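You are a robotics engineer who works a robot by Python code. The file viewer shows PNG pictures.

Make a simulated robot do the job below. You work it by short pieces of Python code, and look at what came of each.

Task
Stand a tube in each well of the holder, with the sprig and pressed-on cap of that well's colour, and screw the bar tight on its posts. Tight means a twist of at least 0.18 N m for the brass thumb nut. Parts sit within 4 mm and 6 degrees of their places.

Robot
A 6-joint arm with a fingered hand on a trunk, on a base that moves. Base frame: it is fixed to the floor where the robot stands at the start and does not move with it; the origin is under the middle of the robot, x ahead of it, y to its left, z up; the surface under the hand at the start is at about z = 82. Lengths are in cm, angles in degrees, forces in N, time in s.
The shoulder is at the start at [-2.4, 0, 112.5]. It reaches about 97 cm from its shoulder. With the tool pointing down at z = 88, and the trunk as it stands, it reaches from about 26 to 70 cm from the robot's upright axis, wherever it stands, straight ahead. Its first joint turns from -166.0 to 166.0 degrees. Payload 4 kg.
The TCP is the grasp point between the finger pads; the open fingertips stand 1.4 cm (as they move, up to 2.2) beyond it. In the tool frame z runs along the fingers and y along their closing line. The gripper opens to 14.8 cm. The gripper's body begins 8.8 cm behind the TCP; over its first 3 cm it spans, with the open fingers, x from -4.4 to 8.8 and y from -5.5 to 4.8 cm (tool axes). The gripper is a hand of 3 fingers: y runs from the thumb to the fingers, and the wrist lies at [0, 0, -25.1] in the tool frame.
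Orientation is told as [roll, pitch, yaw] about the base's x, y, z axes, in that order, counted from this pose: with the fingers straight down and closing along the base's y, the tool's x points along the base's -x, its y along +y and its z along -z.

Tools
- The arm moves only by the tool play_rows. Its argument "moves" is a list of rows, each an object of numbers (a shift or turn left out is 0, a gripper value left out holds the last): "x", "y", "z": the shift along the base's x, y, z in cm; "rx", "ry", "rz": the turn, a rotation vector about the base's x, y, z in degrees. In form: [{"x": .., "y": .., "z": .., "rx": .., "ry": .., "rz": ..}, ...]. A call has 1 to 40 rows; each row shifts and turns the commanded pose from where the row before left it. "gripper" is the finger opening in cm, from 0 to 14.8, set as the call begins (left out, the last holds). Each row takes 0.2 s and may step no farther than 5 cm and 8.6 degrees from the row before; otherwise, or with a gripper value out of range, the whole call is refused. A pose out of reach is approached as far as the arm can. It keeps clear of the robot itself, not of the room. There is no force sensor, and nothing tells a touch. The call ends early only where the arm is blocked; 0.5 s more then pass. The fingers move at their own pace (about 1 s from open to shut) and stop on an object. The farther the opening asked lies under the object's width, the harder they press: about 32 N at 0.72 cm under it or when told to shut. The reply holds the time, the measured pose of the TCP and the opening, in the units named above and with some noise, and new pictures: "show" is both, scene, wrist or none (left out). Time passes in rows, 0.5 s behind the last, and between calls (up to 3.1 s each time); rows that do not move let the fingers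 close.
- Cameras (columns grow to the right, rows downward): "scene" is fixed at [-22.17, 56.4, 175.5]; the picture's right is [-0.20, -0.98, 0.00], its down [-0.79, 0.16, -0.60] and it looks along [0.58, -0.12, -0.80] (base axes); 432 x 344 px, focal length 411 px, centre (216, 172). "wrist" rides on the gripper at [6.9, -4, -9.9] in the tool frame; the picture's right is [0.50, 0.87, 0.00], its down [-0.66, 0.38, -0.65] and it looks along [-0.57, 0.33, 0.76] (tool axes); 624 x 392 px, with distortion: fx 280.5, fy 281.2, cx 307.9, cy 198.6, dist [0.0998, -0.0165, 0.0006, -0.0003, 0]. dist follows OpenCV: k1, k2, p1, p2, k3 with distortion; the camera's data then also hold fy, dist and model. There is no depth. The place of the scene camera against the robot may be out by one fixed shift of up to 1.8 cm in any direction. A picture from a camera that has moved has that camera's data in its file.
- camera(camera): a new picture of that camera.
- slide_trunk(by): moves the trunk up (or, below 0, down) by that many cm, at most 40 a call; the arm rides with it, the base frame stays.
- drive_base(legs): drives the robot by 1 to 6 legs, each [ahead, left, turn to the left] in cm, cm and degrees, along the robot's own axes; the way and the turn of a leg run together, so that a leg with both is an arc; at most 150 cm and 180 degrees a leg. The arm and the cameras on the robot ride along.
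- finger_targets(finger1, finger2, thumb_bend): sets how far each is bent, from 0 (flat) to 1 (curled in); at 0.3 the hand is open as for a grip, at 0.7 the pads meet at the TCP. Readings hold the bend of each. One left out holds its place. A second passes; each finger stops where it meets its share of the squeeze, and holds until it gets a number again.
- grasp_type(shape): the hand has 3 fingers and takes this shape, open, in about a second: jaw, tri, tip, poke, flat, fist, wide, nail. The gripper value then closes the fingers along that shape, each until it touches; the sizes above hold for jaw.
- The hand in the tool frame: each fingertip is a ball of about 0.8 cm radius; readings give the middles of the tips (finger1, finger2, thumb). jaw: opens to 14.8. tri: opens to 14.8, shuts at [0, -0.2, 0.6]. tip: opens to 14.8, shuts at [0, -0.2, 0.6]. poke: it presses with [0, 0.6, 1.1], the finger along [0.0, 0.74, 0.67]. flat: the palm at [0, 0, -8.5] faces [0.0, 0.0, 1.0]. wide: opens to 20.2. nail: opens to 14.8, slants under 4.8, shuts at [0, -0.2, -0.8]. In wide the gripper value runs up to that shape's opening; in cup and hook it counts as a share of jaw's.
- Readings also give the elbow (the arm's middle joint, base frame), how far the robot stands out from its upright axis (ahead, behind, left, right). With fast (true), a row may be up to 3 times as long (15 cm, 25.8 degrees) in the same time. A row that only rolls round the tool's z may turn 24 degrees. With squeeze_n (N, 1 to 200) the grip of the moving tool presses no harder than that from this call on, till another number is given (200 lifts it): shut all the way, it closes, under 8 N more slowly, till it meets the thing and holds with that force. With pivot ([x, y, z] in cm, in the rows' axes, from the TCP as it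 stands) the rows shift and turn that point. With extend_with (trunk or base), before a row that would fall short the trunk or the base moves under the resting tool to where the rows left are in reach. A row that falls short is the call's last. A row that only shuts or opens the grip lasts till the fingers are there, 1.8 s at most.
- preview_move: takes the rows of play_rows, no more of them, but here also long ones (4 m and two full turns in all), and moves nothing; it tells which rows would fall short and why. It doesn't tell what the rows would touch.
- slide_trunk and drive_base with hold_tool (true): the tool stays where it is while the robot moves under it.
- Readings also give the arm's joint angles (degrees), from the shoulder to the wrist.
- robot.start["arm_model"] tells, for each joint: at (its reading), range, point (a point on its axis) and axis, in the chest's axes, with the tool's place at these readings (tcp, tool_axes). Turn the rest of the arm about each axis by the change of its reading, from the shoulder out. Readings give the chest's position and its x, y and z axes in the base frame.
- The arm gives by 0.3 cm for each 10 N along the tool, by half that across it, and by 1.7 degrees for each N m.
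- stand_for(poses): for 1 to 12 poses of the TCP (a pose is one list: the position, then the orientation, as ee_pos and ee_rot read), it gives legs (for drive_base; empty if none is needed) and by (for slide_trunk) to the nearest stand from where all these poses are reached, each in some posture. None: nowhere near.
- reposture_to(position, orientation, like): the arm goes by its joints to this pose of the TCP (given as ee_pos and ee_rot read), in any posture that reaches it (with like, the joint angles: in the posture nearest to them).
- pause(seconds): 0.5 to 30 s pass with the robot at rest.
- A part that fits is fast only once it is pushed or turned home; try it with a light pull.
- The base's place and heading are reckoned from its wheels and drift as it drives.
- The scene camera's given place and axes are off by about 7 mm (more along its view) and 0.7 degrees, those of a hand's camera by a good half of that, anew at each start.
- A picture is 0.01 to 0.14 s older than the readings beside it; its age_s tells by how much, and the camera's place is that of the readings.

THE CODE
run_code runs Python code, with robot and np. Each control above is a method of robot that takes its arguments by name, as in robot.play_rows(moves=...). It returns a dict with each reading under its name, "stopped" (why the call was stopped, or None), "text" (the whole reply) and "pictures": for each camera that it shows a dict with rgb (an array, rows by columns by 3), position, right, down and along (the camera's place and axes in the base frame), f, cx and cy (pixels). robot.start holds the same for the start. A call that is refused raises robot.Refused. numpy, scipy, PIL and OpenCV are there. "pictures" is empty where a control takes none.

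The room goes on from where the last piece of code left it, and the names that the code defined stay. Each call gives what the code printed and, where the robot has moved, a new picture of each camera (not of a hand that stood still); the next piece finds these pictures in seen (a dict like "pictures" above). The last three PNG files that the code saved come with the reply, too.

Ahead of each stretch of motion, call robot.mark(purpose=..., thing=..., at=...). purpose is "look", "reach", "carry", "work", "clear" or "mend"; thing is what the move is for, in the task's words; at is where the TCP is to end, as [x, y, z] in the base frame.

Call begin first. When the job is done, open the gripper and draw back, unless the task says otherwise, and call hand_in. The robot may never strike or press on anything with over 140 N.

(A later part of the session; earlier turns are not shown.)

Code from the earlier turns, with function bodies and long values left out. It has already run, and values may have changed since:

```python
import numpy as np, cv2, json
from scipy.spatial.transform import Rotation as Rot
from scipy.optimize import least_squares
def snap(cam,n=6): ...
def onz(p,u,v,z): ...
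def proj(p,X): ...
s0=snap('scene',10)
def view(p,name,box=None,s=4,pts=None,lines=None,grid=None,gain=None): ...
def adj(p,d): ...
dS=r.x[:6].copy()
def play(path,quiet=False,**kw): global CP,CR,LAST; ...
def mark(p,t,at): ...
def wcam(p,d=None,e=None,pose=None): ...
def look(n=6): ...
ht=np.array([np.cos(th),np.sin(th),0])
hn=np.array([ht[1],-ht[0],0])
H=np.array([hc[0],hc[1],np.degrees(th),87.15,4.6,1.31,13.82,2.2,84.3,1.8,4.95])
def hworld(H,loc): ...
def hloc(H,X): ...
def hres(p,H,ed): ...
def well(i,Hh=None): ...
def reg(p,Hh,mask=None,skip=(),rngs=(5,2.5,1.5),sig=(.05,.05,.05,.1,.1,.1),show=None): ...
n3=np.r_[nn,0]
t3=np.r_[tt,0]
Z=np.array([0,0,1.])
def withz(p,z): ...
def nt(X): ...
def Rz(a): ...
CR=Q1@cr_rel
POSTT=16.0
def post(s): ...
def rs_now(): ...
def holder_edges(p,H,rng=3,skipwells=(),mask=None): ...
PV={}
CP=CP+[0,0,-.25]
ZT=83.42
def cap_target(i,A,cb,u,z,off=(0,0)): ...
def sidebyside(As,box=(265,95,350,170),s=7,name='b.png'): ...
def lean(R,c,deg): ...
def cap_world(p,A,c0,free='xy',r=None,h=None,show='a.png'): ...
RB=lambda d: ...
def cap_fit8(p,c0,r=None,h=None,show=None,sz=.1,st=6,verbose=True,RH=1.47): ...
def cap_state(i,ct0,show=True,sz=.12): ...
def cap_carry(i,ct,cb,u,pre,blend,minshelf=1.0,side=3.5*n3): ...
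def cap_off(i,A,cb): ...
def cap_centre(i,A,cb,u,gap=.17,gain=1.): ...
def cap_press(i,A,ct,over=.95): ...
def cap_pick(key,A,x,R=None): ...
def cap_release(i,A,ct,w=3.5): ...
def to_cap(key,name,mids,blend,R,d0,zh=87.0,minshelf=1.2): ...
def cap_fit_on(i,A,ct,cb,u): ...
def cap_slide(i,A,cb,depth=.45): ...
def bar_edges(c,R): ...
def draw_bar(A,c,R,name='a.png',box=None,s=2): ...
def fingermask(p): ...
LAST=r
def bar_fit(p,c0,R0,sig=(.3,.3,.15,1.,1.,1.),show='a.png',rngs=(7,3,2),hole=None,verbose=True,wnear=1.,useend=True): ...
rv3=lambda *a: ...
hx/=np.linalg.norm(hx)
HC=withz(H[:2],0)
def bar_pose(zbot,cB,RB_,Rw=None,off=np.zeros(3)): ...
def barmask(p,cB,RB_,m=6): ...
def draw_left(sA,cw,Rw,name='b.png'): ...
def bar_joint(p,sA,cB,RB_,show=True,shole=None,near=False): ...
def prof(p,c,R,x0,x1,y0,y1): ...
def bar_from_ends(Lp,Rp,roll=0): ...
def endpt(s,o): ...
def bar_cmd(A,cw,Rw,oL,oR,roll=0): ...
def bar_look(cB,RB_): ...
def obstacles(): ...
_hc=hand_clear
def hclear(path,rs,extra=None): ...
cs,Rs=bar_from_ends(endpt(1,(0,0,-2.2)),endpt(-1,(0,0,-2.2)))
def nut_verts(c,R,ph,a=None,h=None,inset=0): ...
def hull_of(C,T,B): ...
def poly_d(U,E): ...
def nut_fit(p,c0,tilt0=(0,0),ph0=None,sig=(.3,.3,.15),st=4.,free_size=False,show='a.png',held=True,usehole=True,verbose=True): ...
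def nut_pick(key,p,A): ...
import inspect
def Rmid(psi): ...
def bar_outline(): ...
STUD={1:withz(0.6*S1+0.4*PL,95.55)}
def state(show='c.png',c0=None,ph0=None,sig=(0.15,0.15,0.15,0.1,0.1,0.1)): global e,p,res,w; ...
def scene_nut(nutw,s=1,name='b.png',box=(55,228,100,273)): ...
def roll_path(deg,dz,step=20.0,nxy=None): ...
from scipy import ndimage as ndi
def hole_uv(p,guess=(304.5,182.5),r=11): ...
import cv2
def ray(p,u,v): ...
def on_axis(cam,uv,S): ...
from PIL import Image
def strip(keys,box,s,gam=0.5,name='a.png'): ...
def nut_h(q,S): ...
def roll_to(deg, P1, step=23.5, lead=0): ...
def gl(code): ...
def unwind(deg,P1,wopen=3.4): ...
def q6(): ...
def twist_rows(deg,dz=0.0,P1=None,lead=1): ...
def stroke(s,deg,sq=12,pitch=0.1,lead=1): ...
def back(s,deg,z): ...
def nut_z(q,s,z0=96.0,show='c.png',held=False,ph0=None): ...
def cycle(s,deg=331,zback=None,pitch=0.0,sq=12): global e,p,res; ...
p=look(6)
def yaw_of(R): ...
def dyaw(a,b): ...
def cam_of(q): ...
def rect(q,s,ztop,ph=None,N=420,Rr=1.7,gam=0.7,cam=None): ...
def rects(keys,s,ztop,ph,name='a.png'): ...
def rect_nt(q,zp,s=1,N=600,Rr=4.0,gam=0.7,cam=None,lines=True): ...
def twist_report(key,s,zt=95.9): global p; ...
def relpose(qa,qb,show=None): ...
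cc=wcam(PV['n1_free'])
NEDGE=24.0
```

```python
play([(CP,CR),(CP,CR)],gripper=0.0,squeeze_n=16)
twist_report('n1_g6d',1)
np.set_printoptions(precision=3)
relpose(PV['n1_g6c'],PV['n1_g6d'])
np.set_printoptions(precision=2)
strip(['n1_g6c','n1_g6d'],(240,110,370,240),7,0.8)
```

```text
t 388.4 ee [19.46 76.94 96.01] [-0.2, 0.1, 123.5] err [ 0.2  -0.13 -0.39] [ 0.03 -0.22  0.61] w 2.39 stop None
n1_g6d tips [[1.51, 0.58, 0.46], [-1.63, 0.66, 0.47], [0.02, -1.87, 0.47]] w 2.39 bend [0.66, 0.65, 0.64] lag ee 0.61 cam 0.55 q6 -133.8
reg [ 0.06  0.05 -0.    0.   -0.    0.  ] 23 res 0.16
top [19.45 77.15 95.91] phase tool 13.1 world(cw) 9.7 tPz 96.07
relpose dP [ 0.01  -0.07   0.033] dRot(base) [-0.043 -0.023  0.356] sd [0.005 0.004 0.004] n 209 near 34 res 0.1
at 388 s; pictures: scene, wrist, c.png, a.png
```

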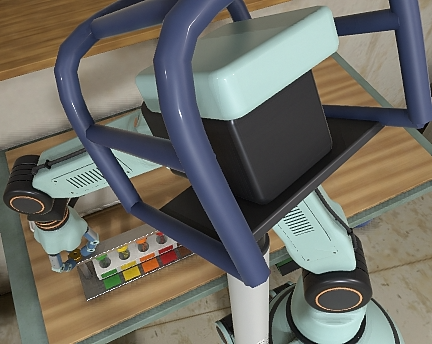

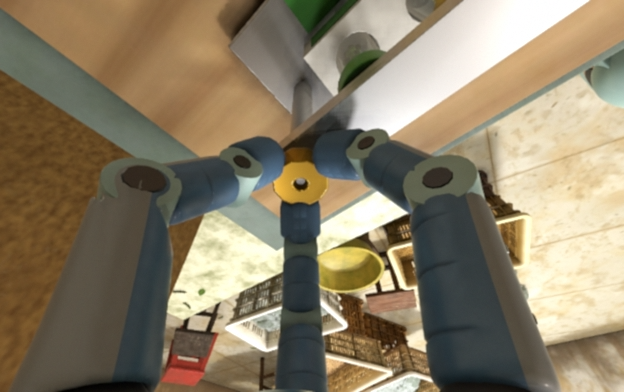

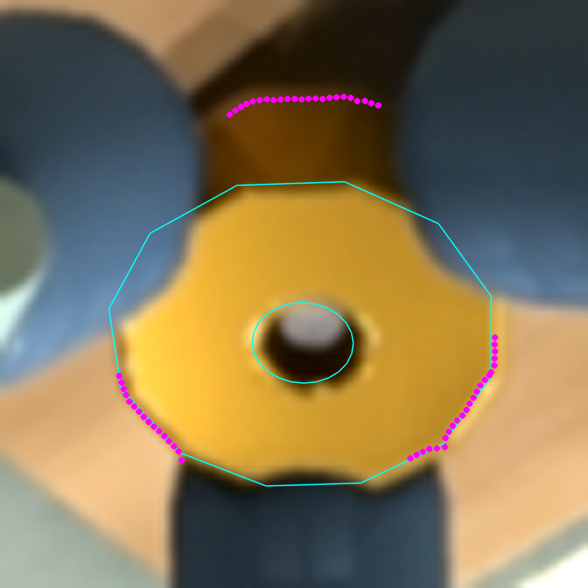

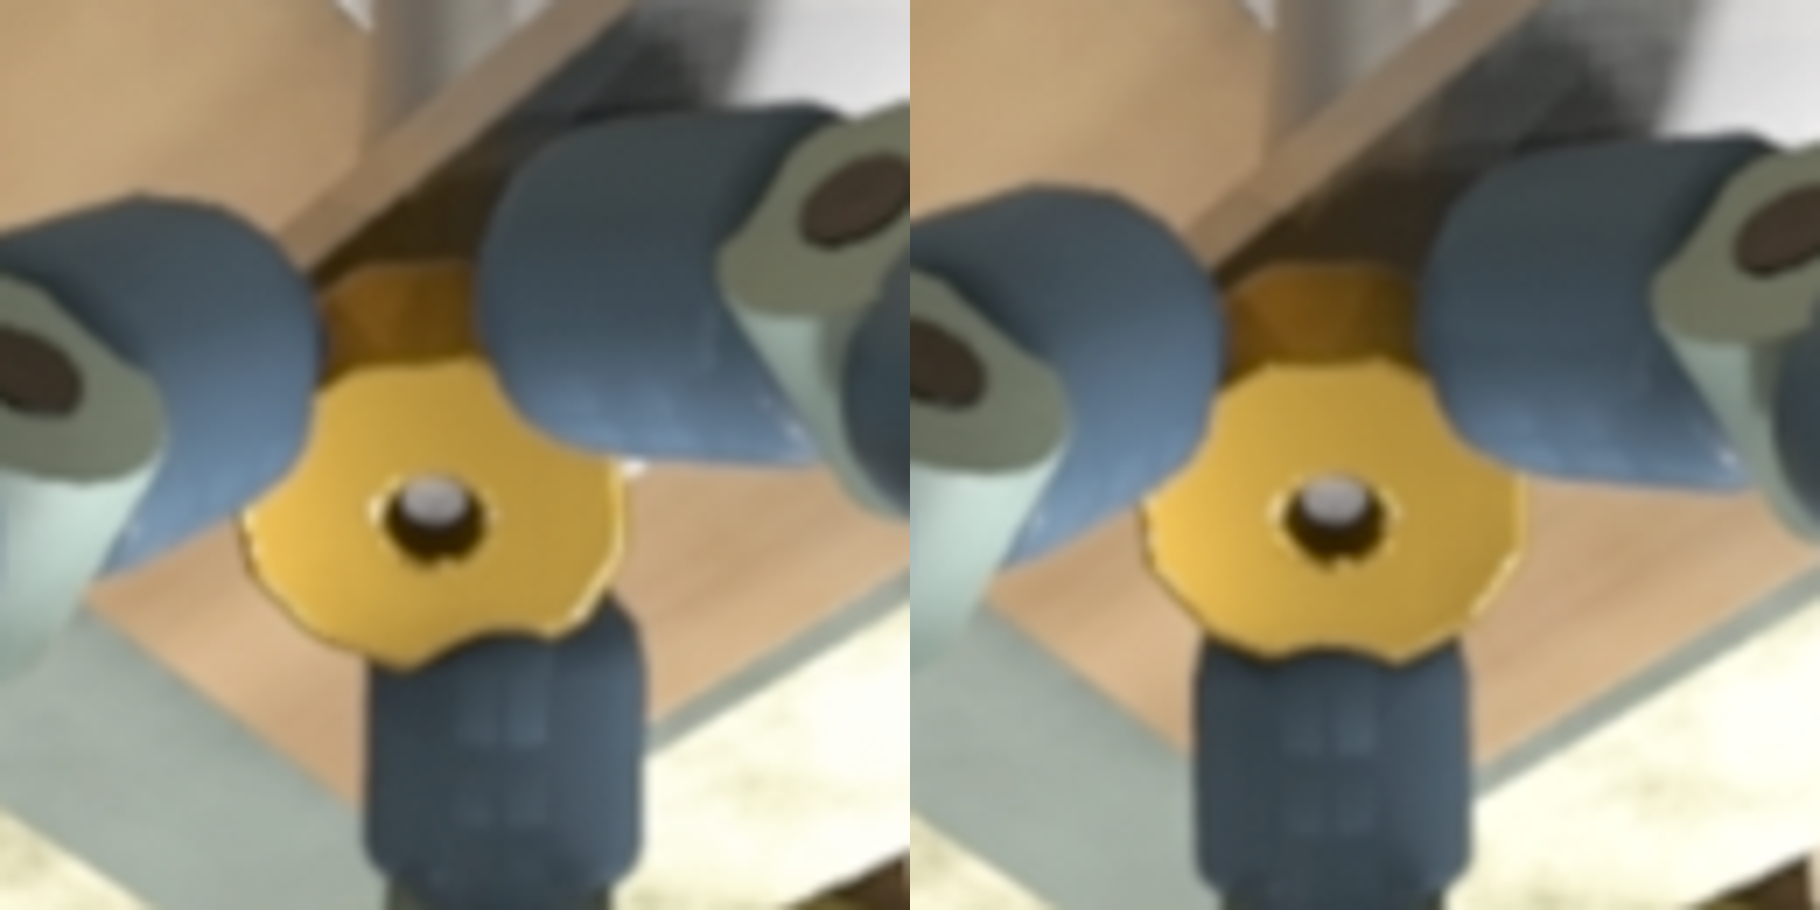

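```python
rects(['n1_free','n1_g6b','n1_g6c','n1_g6d'],1,95.9,-3.5,'b.png')
strip(['n1_g6','n1_g6b','n1_g6c','n1_g6d'],(200,110,410,290),2,0.8)
print(LAST['text'])
```

```text
time_s: 388.4
ee_pos: [19.46, 76.94, 96.01]
ee_rot: [-0.2, 0.1, 123.5]
gripper_width: 2.39
shape: jaw
bend: [0.66, 0.65, 0.64]
fingertips: [[1.51, 0.58, 0.46], [-1.63, 0.66, 0.47], [0.02, -1.87, 0.47]]
joint angles: [-58.1, 19.3, 0.0, 93.9, -10.6, 61.4, -133.8]
elbow: [12.7, 45.68, 134.37]
joints allow a turn about the tool's z of: [300.0, -40.0]
trunk travel left (down, up): [-17.5, 14.2]
robot x, y, heading: [6.35, 29.12, 16.9]
stands out: [34.5, 31.3, 47.3, 26.0]
chest position: [-0.26, 27.45, 102.99]
chest axes: [[0.94, 0.2848, -0.188], [-0.2899, 0.9571, 0.0003], [0.18, 0.0542, 0.9822]]
at 388 s; pictures: b.png, a.png
```

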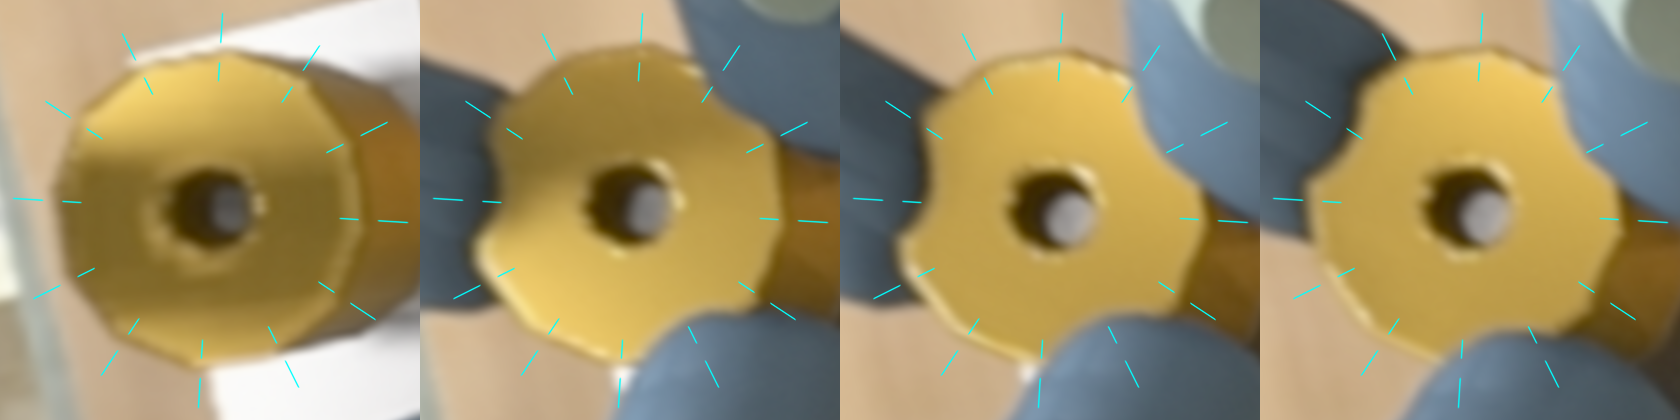

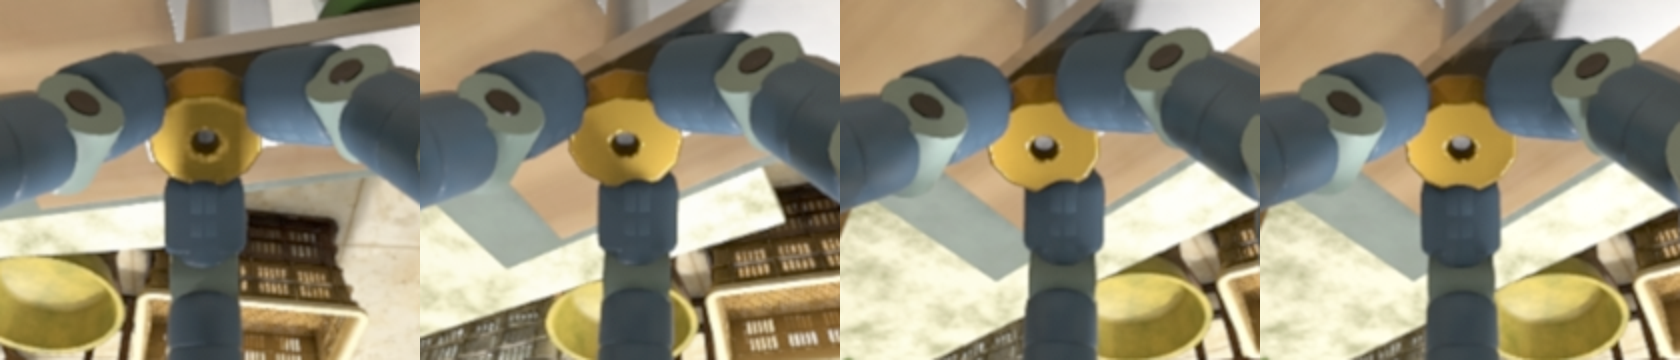

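```python
play(twist_rows(18,lead=0))
twist_report('n1_g6e',1)
rects(['n1_free','n1_g6c','n1_g6d','n1_g6e'],1,95.9,-3.5,'b.png')
strip(['n1_g6d','n1_g6e'],(240,110,370,240),7,0.8)
np.set_printoptions(precision=3)
def lag_reg(q):
    import io,contextlib
    with contextlib.redirect_stdout(io.StringIO()):
        c_=reg(q,H,barmask(wcam(q),cs,Rs),tuple(range(6)),sig=(0.1,0.1,0.05,0.05,0.05,0.6))
    return dyaw(c_['tR'],q['src']['cmd'][1])
for k_ in ['n1_o1300','n1_o1631','n1_free','n1_g6','n1_g6b','n1_g6c','n1_g6d','n1_g6e']: print(k_,round(lag_reg(PV[k_]),2))
np.set_printoptions(precision=2)
```

```text
t 389.3 ee [19.46 77.34 96.04] [-0.1, 0.0, 105.3] err [ 0.2   0.27 -0.36] [ 0.03 -0.1   0.41] w 2.11 stop None
n1_g6e tips [[-0.64, 1.32, -0.44], [-1.02, -1.16, -0.24], [-0.03, -1.63, 0.42]] w 2.11 bend [0.76, 0.74, 0.64] lag ee 0.41 cam 0.52 q6 -115.7
reg [ 0.05 -0.   -0.01  0.   -0.    0.  ] 19 res 0.16
top [19.44 77.11 95.87] phase tool 3.1 world(cw) 17.8 tPz 96.1
n1_o1300 0.09
n1_o1631 0.28
n1_free 0.13
n1_g6 0.13
n1_g6b 0.33
n1_g6c 0.17
n1_g6d 0.57
n1_g6e 0.49
at 389 s; pictures: scene, wrist, c.png, b.png, a.png
```

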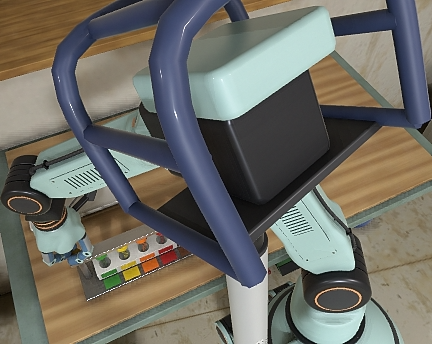

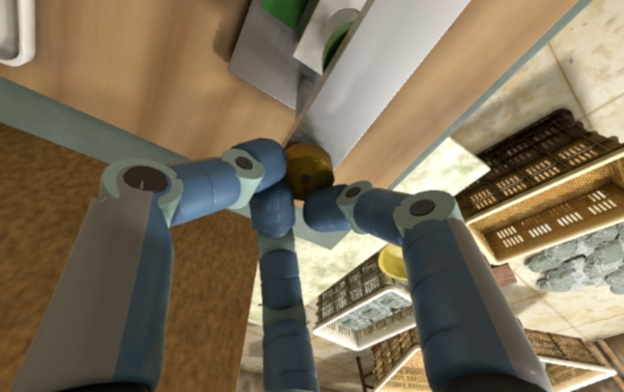

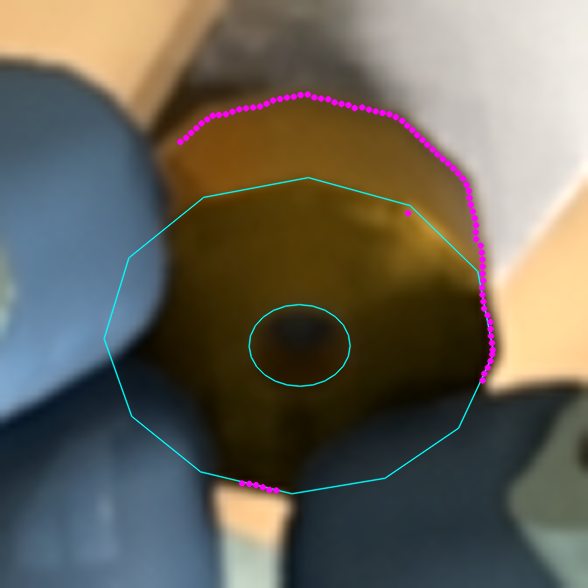

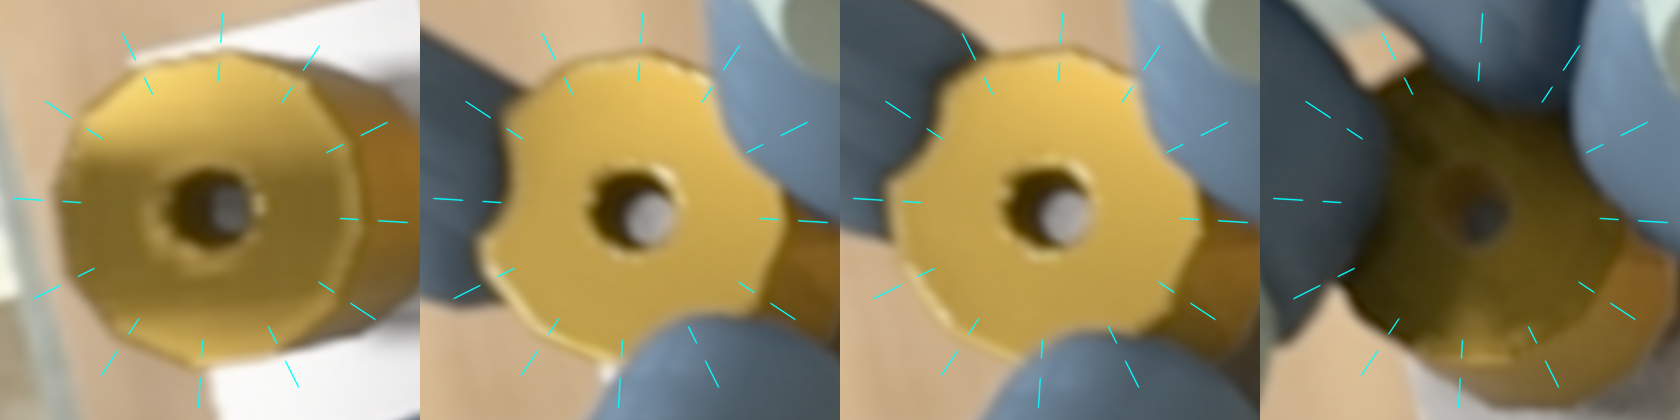

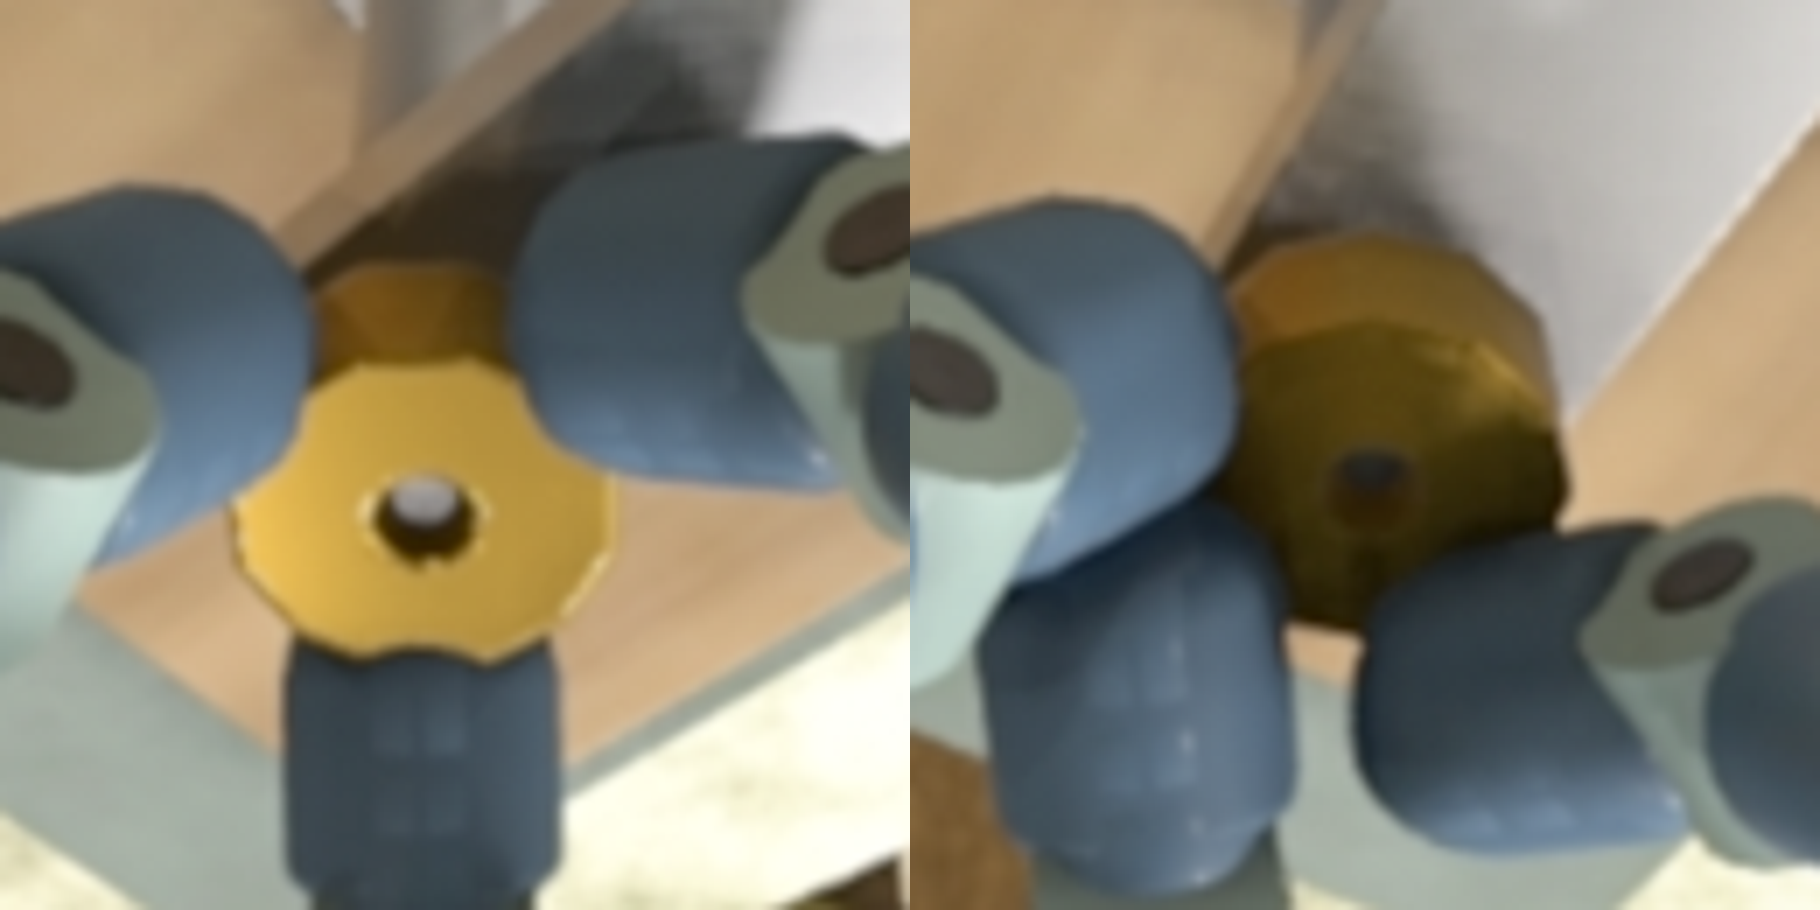

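```python
play(twist_rows(14,lead=0))
twist_report('n1_g6f',1)
print('lag',lag_reg(PV['n1_g6f']))
rects(['n1_free','n1_g6d','n1_g6e','n1_g6f'],1,95.9,-3.5,'b.png')
strip(['n1_g6e','n1_g6f'],(240,110,370,240),7,0.6)
```

```text
t 390.2 ee [19.4  77.55 96.38] [0.1, -0.3, 91.3] err [ 0.14  0.48 -0.02] [0.3  0.11 0.41] w 1.47 stop None
n1_g6f tips [[-0.44, 1.35, -0.17], [-0.9, -1.0, -0.12], [0.03, -1.58, 0.63]] w 1.47 bend [0.74, 0.74, 0.65] lag ee 0.41 cam 0.47 q6 -101.9
reg [0.11 0.03 0.02 0.   0.   0.  ] 24 res 0.13
top [19.45 77.11 95.93] phase tool 16.6 world(cw) 15.3 tPz 96.49
lag 0.5675256845249805
at 390 s; pictures: scene, wrist, c.png, b.png, a.png
```

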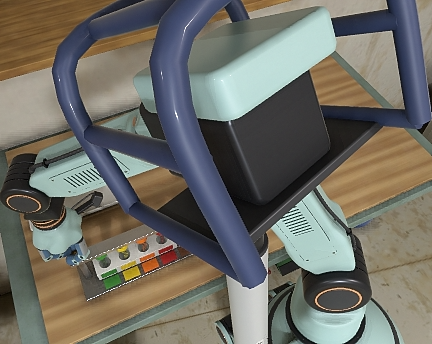

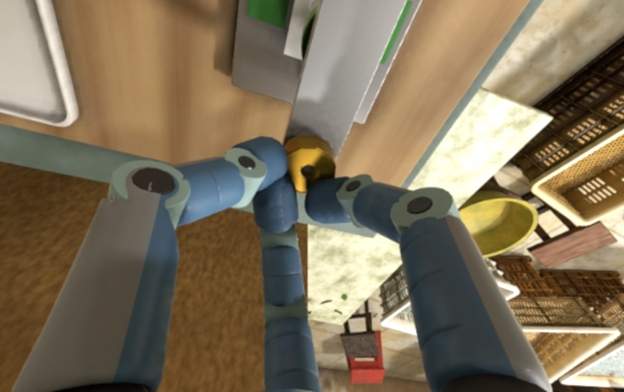

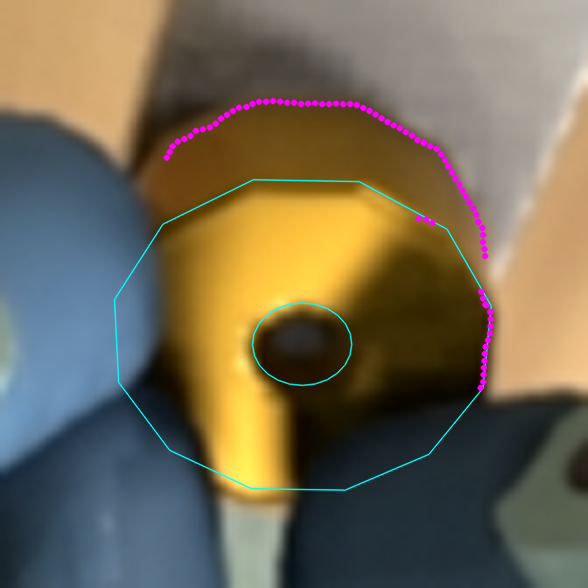

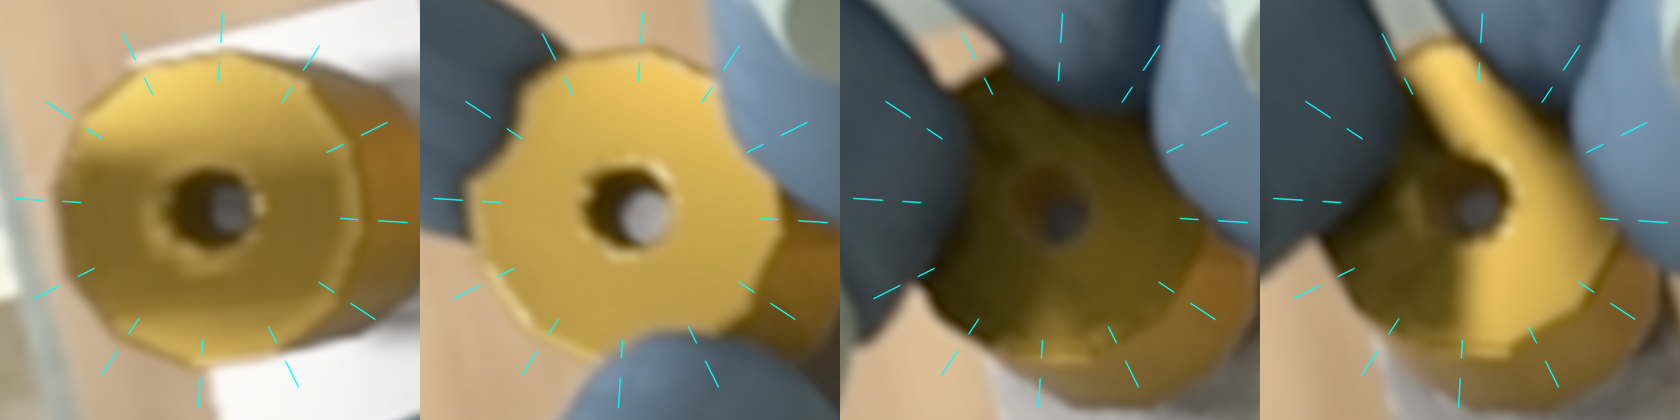

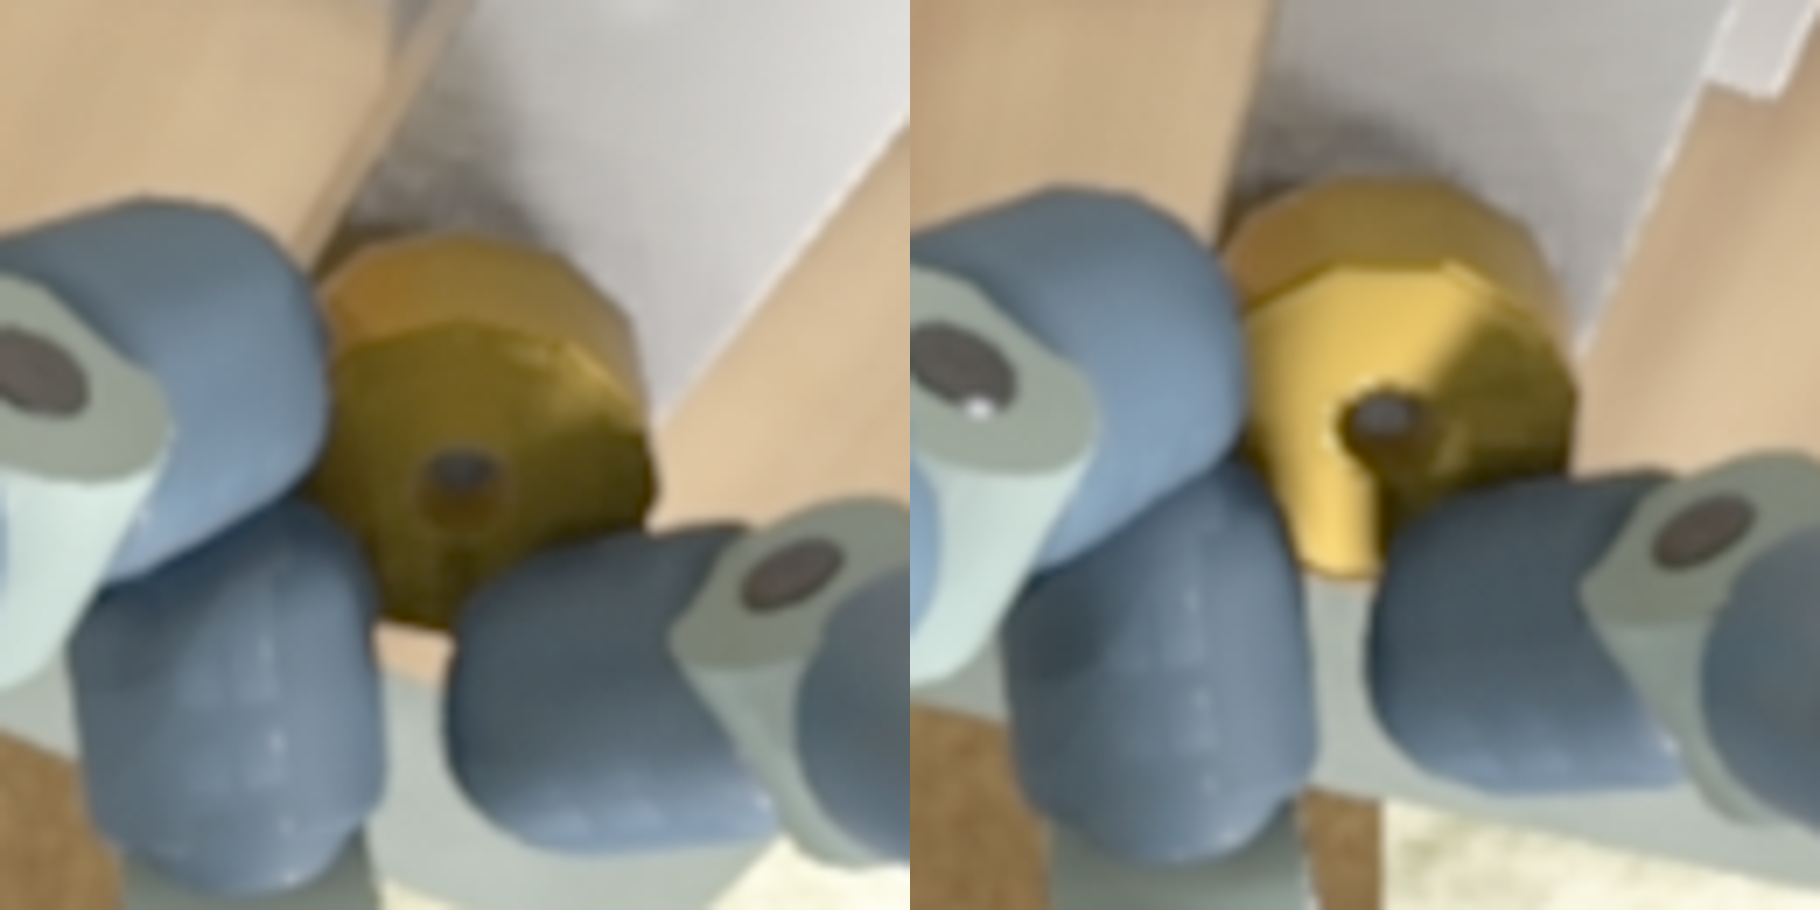

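```python
mark('clear','brass thumb nut (left post)',CP+Z*1.8)
Pa=CP.copy(); Ra=CR.copy()
play([(Pa+Z*0.6,Ra),(Pa+Z*1.3,Ra),(Pa+Z*1.8,Ra)])
print(LAST['fingertips'],LAST['gripper_width'],q6())
p=look(8); PV['n1_off']=p
np.set_printoptions(precision=3); relpose(PV['n1_g6f'],p); np.set_printoptions(precision=2)
print('lag',lag_reg(p))
nut_z(p,1,95.9)
rects(['n1_free','n1_g6e','n1_g6f','n1_off'],1,95.9,-15.5,'b.png')
```

```text
t 391.8 ee [19.23 77.01 97.82] [0.1, 0.1, 90.8] err [-0.03 -0.06 -0.38] [-0.1   0.1  -0.09] w 0.0 stop None
[[0.51, 0.41, 0.66], [-0.62, 0.29, 0.63], [-0.01, -0.6, 0.64]] 0.0 -101.6
relpose dP [ 0.333 -0.264  1.405] dRot(base) [-0.68   0.158 -0.264] sd [0.011 0.009 0.005] n 322 near 15 res 0.32
lag -0.29586851319561447
reg [-0.01  0.03  0.01 -0.    0.   -0.  ] 9 res 0.24
top [19.24 76.99 96.08] phase tool 2.4 world(cw) 1.5 tPz 97.87
at 392 s; pictures: scene, wrist, c.png, b.png
```

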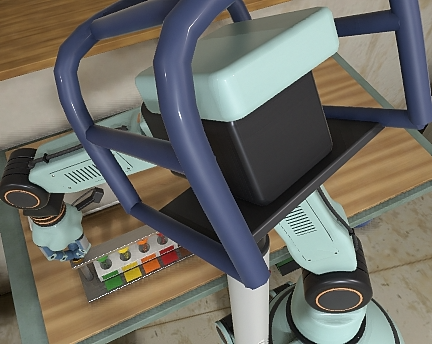

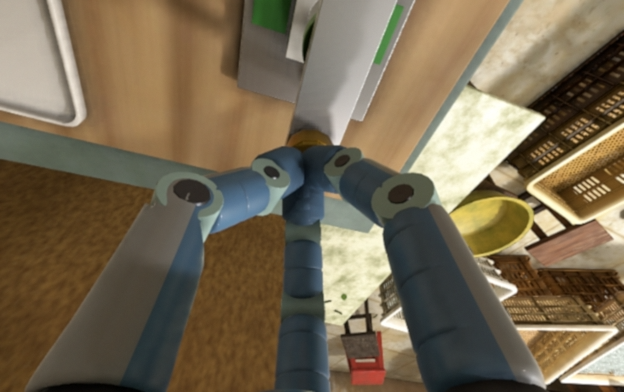

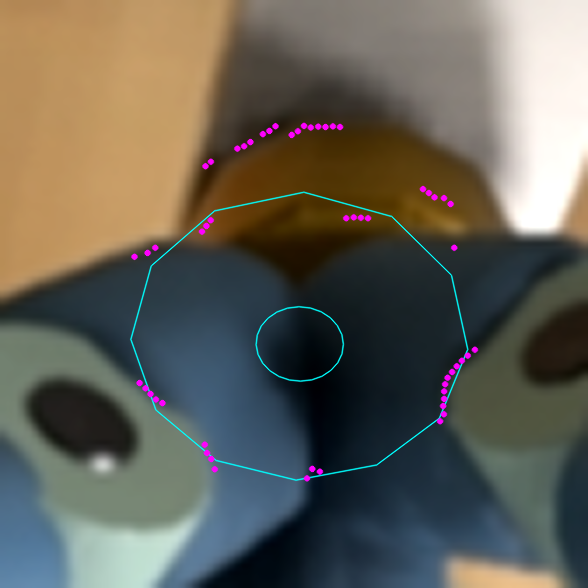

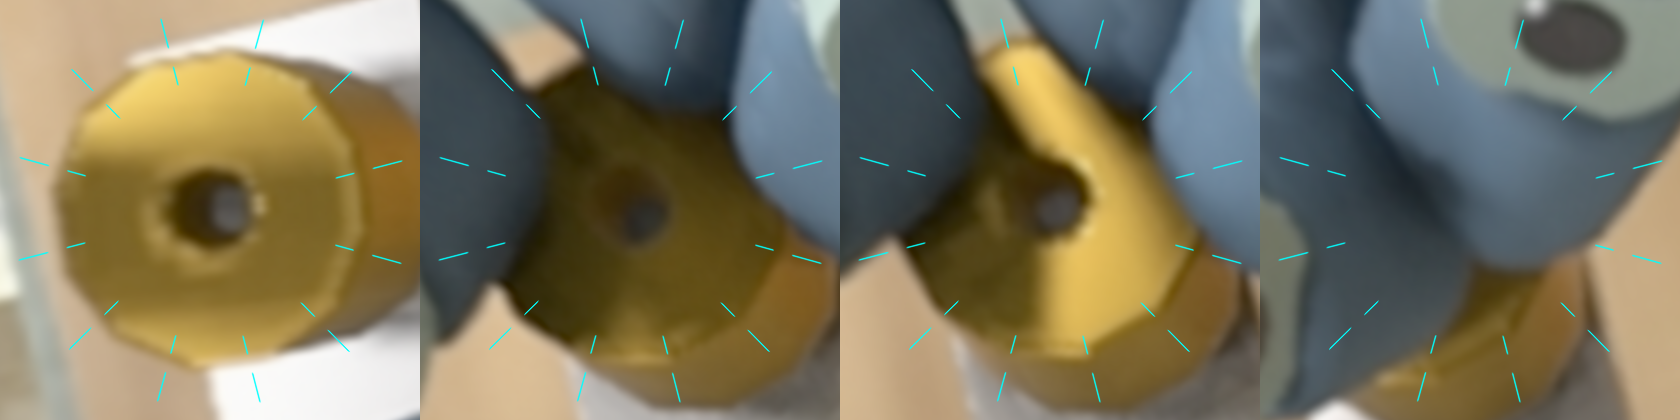

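```python
play([(CP,CR),(CP,CR)],gripper=4.6,squeeze_n=20)
print(LAST['fingertips'],LAST['gripper_width'],q6())
p=look(10); PV['n1_off2']=p
np.set_printoptions(precision=3); relpose(PV['n1_off'],p); np.set_printoptions(precision=2)
nut_z(p,1,95.9)
rects(['n1_free','n1_g6e','n1_g6f','n1_off2'],1,95.9,-15.5,'b.png')
sA=scene_nut(withz(STUD[1],95.9),name='a.png',box=(50,228,100,278))
```

```text
t 393.0 ee [19.23 77.   97.82] [0.1, 0.1, 90.8] err [-0.03 -0.07 -0.38] [-0.1   0.1  -0.09] w 4.62 stop None
[[2.68, 1.55, 0.57], [-2.67, 1.51, 0.61], [0.0, -3.08, 0.59]] 4.62 -101.6
relpose dP [ 0.005 -0.001  0.001] dRot(base) [0.011 0.002 0.002] sd [0.007 0.006 0.004] n 247 near 10 res 0.07
reg [-0.01  0.03  0.01 -0.   -0.   -0.01] 9 res 0.27
top [19.03 76.86 96.13] phase tool 15.2 world(cw) 14.2 tPz 97.88
at 393 s; pictures: scene, wrist, c.png, b.png, a.png
```

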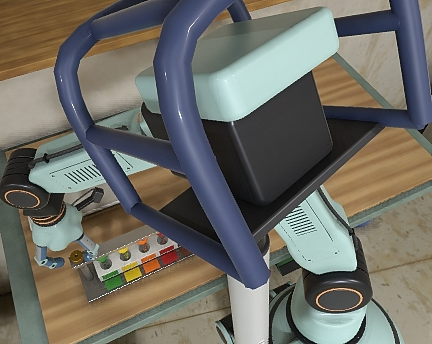

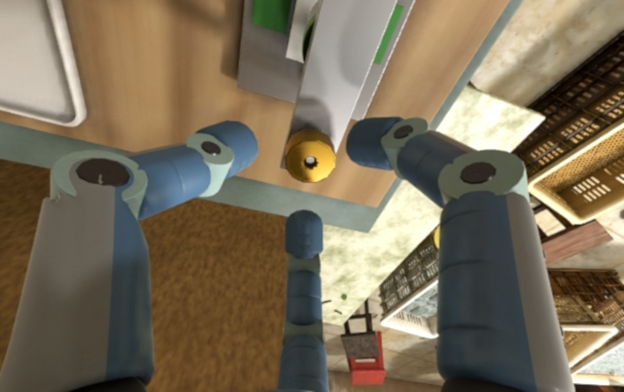

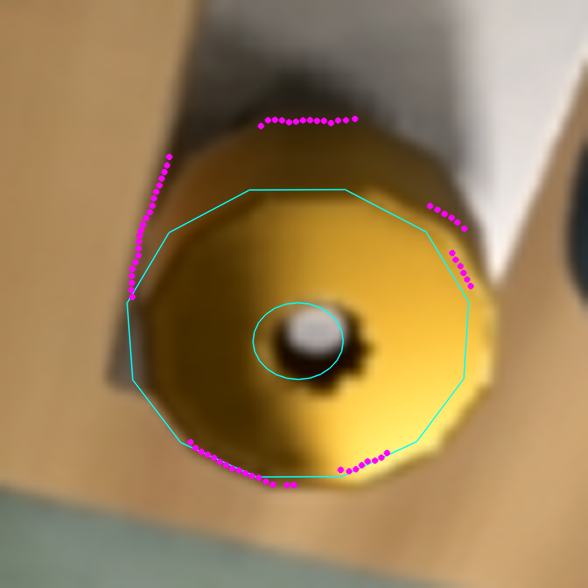

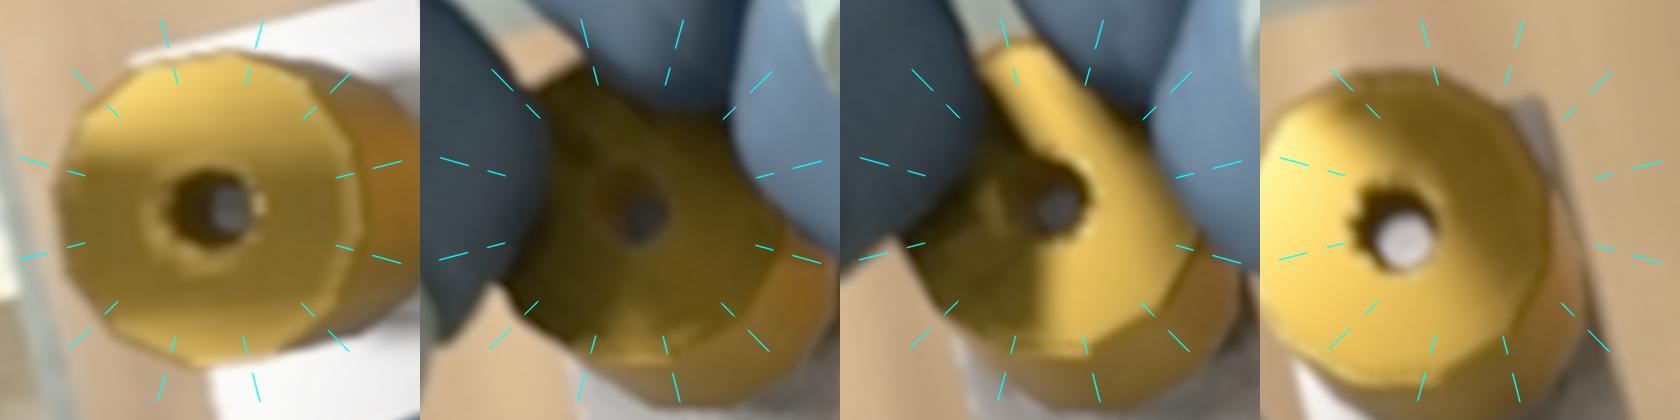

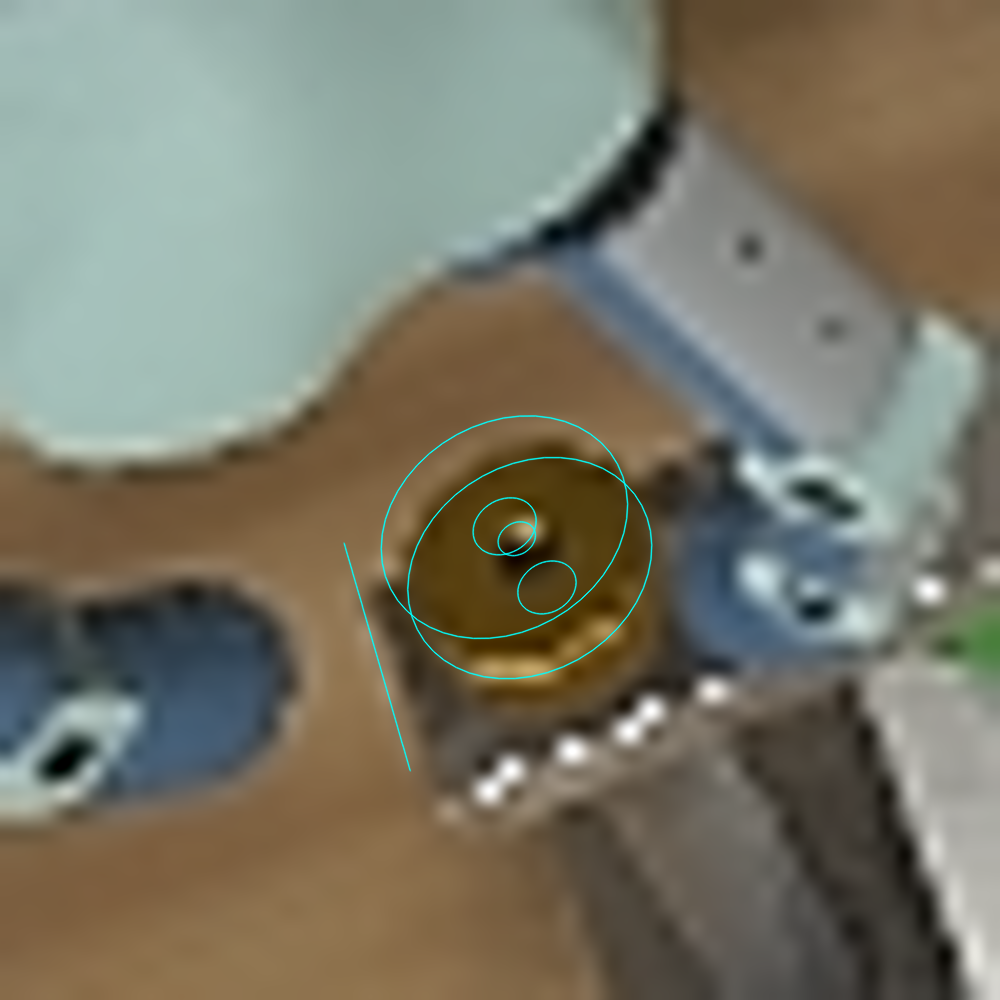

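```python
sN=adj(dict(s0,rgb=snap('scene',12)['rgb']),dS)
PV['sc_off2']=sN
old=PV['brels']
print(type(old), old.keys() if isinstance(old,dict) else '')
box=(60,215,200,310)
strip([old,sN],box,6,0.9)
view(p,'c.png',s=2)
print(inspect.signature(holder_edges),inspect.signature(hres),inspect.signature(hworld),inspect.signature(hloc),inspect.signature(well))
for f_ in (holder_edges,hres,hworld,hloc,well,post,endpt,bar_edges,barmask,_hc,obstacles,rs_now): print(f_.__name__,sorted(gl(f_.__code__)))
print(H,HC,hx,hn,ht if 'ht' in globals() else None,POSTT)
```

```text
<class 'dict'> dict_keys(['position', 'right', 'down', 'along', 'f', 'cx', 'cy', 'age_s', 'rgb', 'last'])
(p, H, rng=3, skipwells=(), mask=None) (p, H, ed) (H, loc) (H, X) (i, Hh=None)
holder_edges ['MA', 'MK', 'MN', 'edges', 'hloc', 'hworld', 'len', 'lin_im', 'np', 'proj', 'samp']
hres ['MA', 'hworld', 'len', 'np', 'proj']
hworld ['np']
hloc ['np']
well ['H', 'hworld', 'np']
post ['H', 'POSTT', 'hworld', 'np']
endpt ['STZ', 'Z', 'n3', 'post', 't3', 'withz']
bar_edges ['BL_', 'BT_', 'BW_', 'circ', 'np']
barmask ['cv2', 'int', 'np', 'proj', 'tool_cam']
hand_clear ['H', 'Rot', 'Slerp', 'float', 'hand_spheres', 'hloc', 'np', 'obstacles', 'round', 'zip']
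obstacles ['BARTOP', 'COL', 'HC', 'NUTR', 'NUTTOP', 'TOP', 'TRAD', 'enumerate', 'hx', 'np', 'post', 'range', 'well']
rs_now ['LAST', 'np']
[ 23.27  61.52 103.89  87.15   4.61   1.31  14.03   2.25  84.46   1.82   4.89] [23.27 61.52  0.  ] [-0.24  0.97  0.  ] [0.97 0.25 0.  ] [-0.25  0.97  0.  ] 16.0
at 393 s; pictures: a.png, c.png
```

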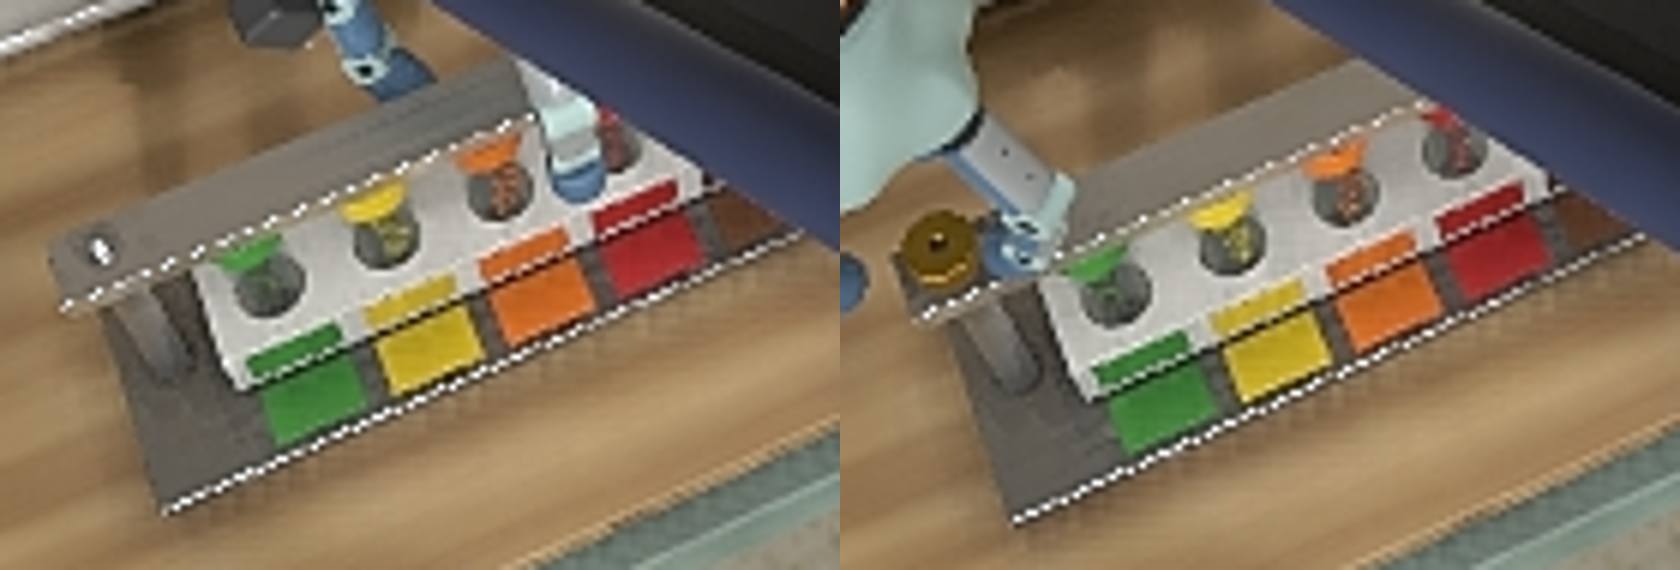

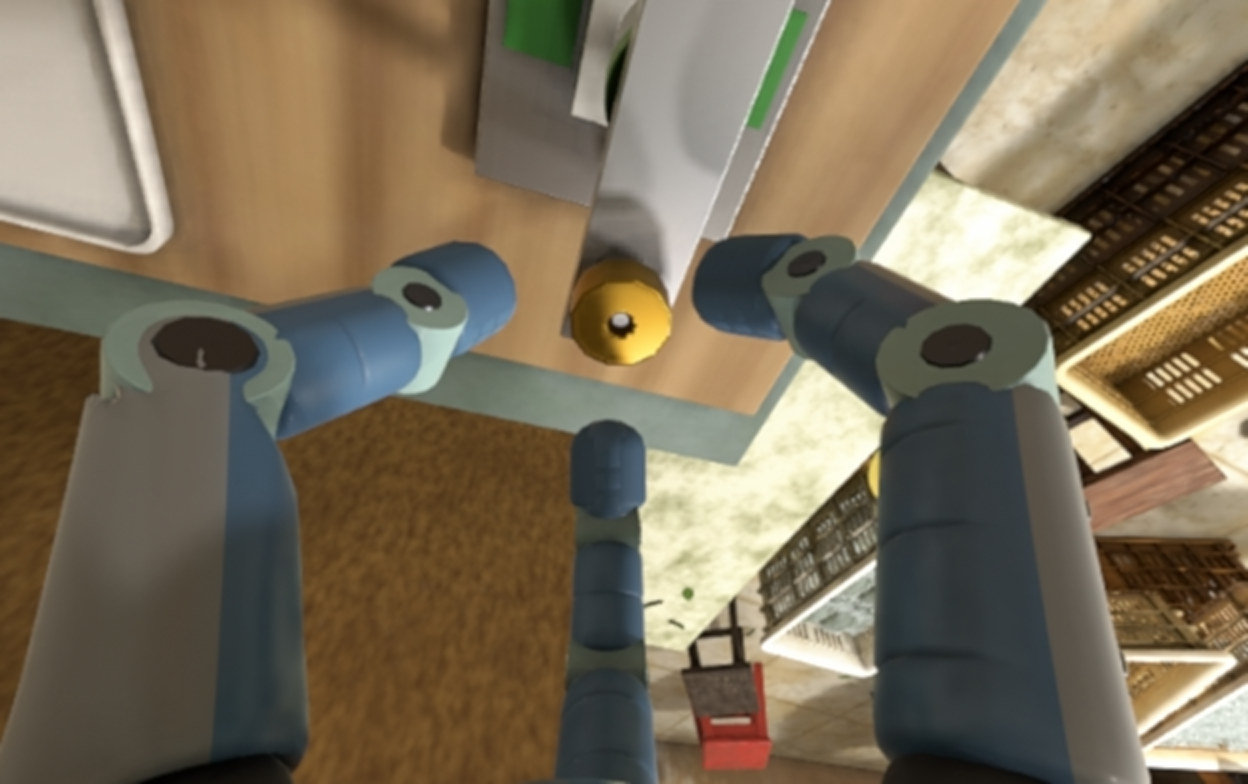

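```python
oldc=adj(dict(s0,rgb=old['rgb']),dS)
ga=ndi.gaussian_filter(oldc['rgb'].astype(float),(0.7,0.7,0)); gb=ndi.gaussian_filter(sN['rgb'].astype(float),(0.7,0.7,0))
# sample points on the front label strip of the base and on the block's top
pts=[]
for a_ in np.arange(-3,17.5,0.2):
    for b_ in np.arange(-7.5,-2.8,0.2): pts.append(withz(HC+hx*a_+np.array([hx[1],-hx[0],0])*b_,84.46))
pts=np.array(pts); uv0=proj(oldc,pts)
keep=(uv0[:,1]>215+(uv0[:,0]-135)*0.55)&(uv0[:,0]<175)
pts=pts[keep]; uv0=uv0[keep]
smp=lambda im,uv_:np.stack([ndi.map_coordinates(im[...,c],[uv_[:,1],uv_[:,0]],order=1) for c in range(3)],-1)
I0=smp(ga,uv0)
def mv(x,P_): return (P_-HC)@Rz(x[2]).T+HC+np.r_[x[:2],0]
print(Rz(90))
s_=least_squares(lambda x:(smp(gb,proj(sN,mv(x,pts)))*x[3]-I0).ravel(),[-0.3,-0.2,0.5,1.0],loss='soft_l1',f_scale=5,x_scale=[.1,.1,.3,.02])
print(s_.x, np.median(np.abs(s_.fun)))
print('left stud',mv(s_.x,STUD[1][None]),'right',mv(s_.x,post(-1)[None]),post(-1))
print('wrist says left stud',onz(wcam(p),310.3,161.3,95.9))
view(oldc,'a.png',box=box,s=6,pts=uv0[::7])
```

```text
[[ 0. -1.  0.]
 [ 1.  0.  0.]
 [ 0.  0.  1.]]
[-0.23 -0.17  0.8   1.01] 3.1468477331014384
left stud [[18.96 76.86 95.55]] right [[27.09 45.87 95.4 ]] [27.11 45.99 95.4 ]
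wrist says left stud [18.83 76.86 95.9 ]
at 393 s; pictures: a.png
```

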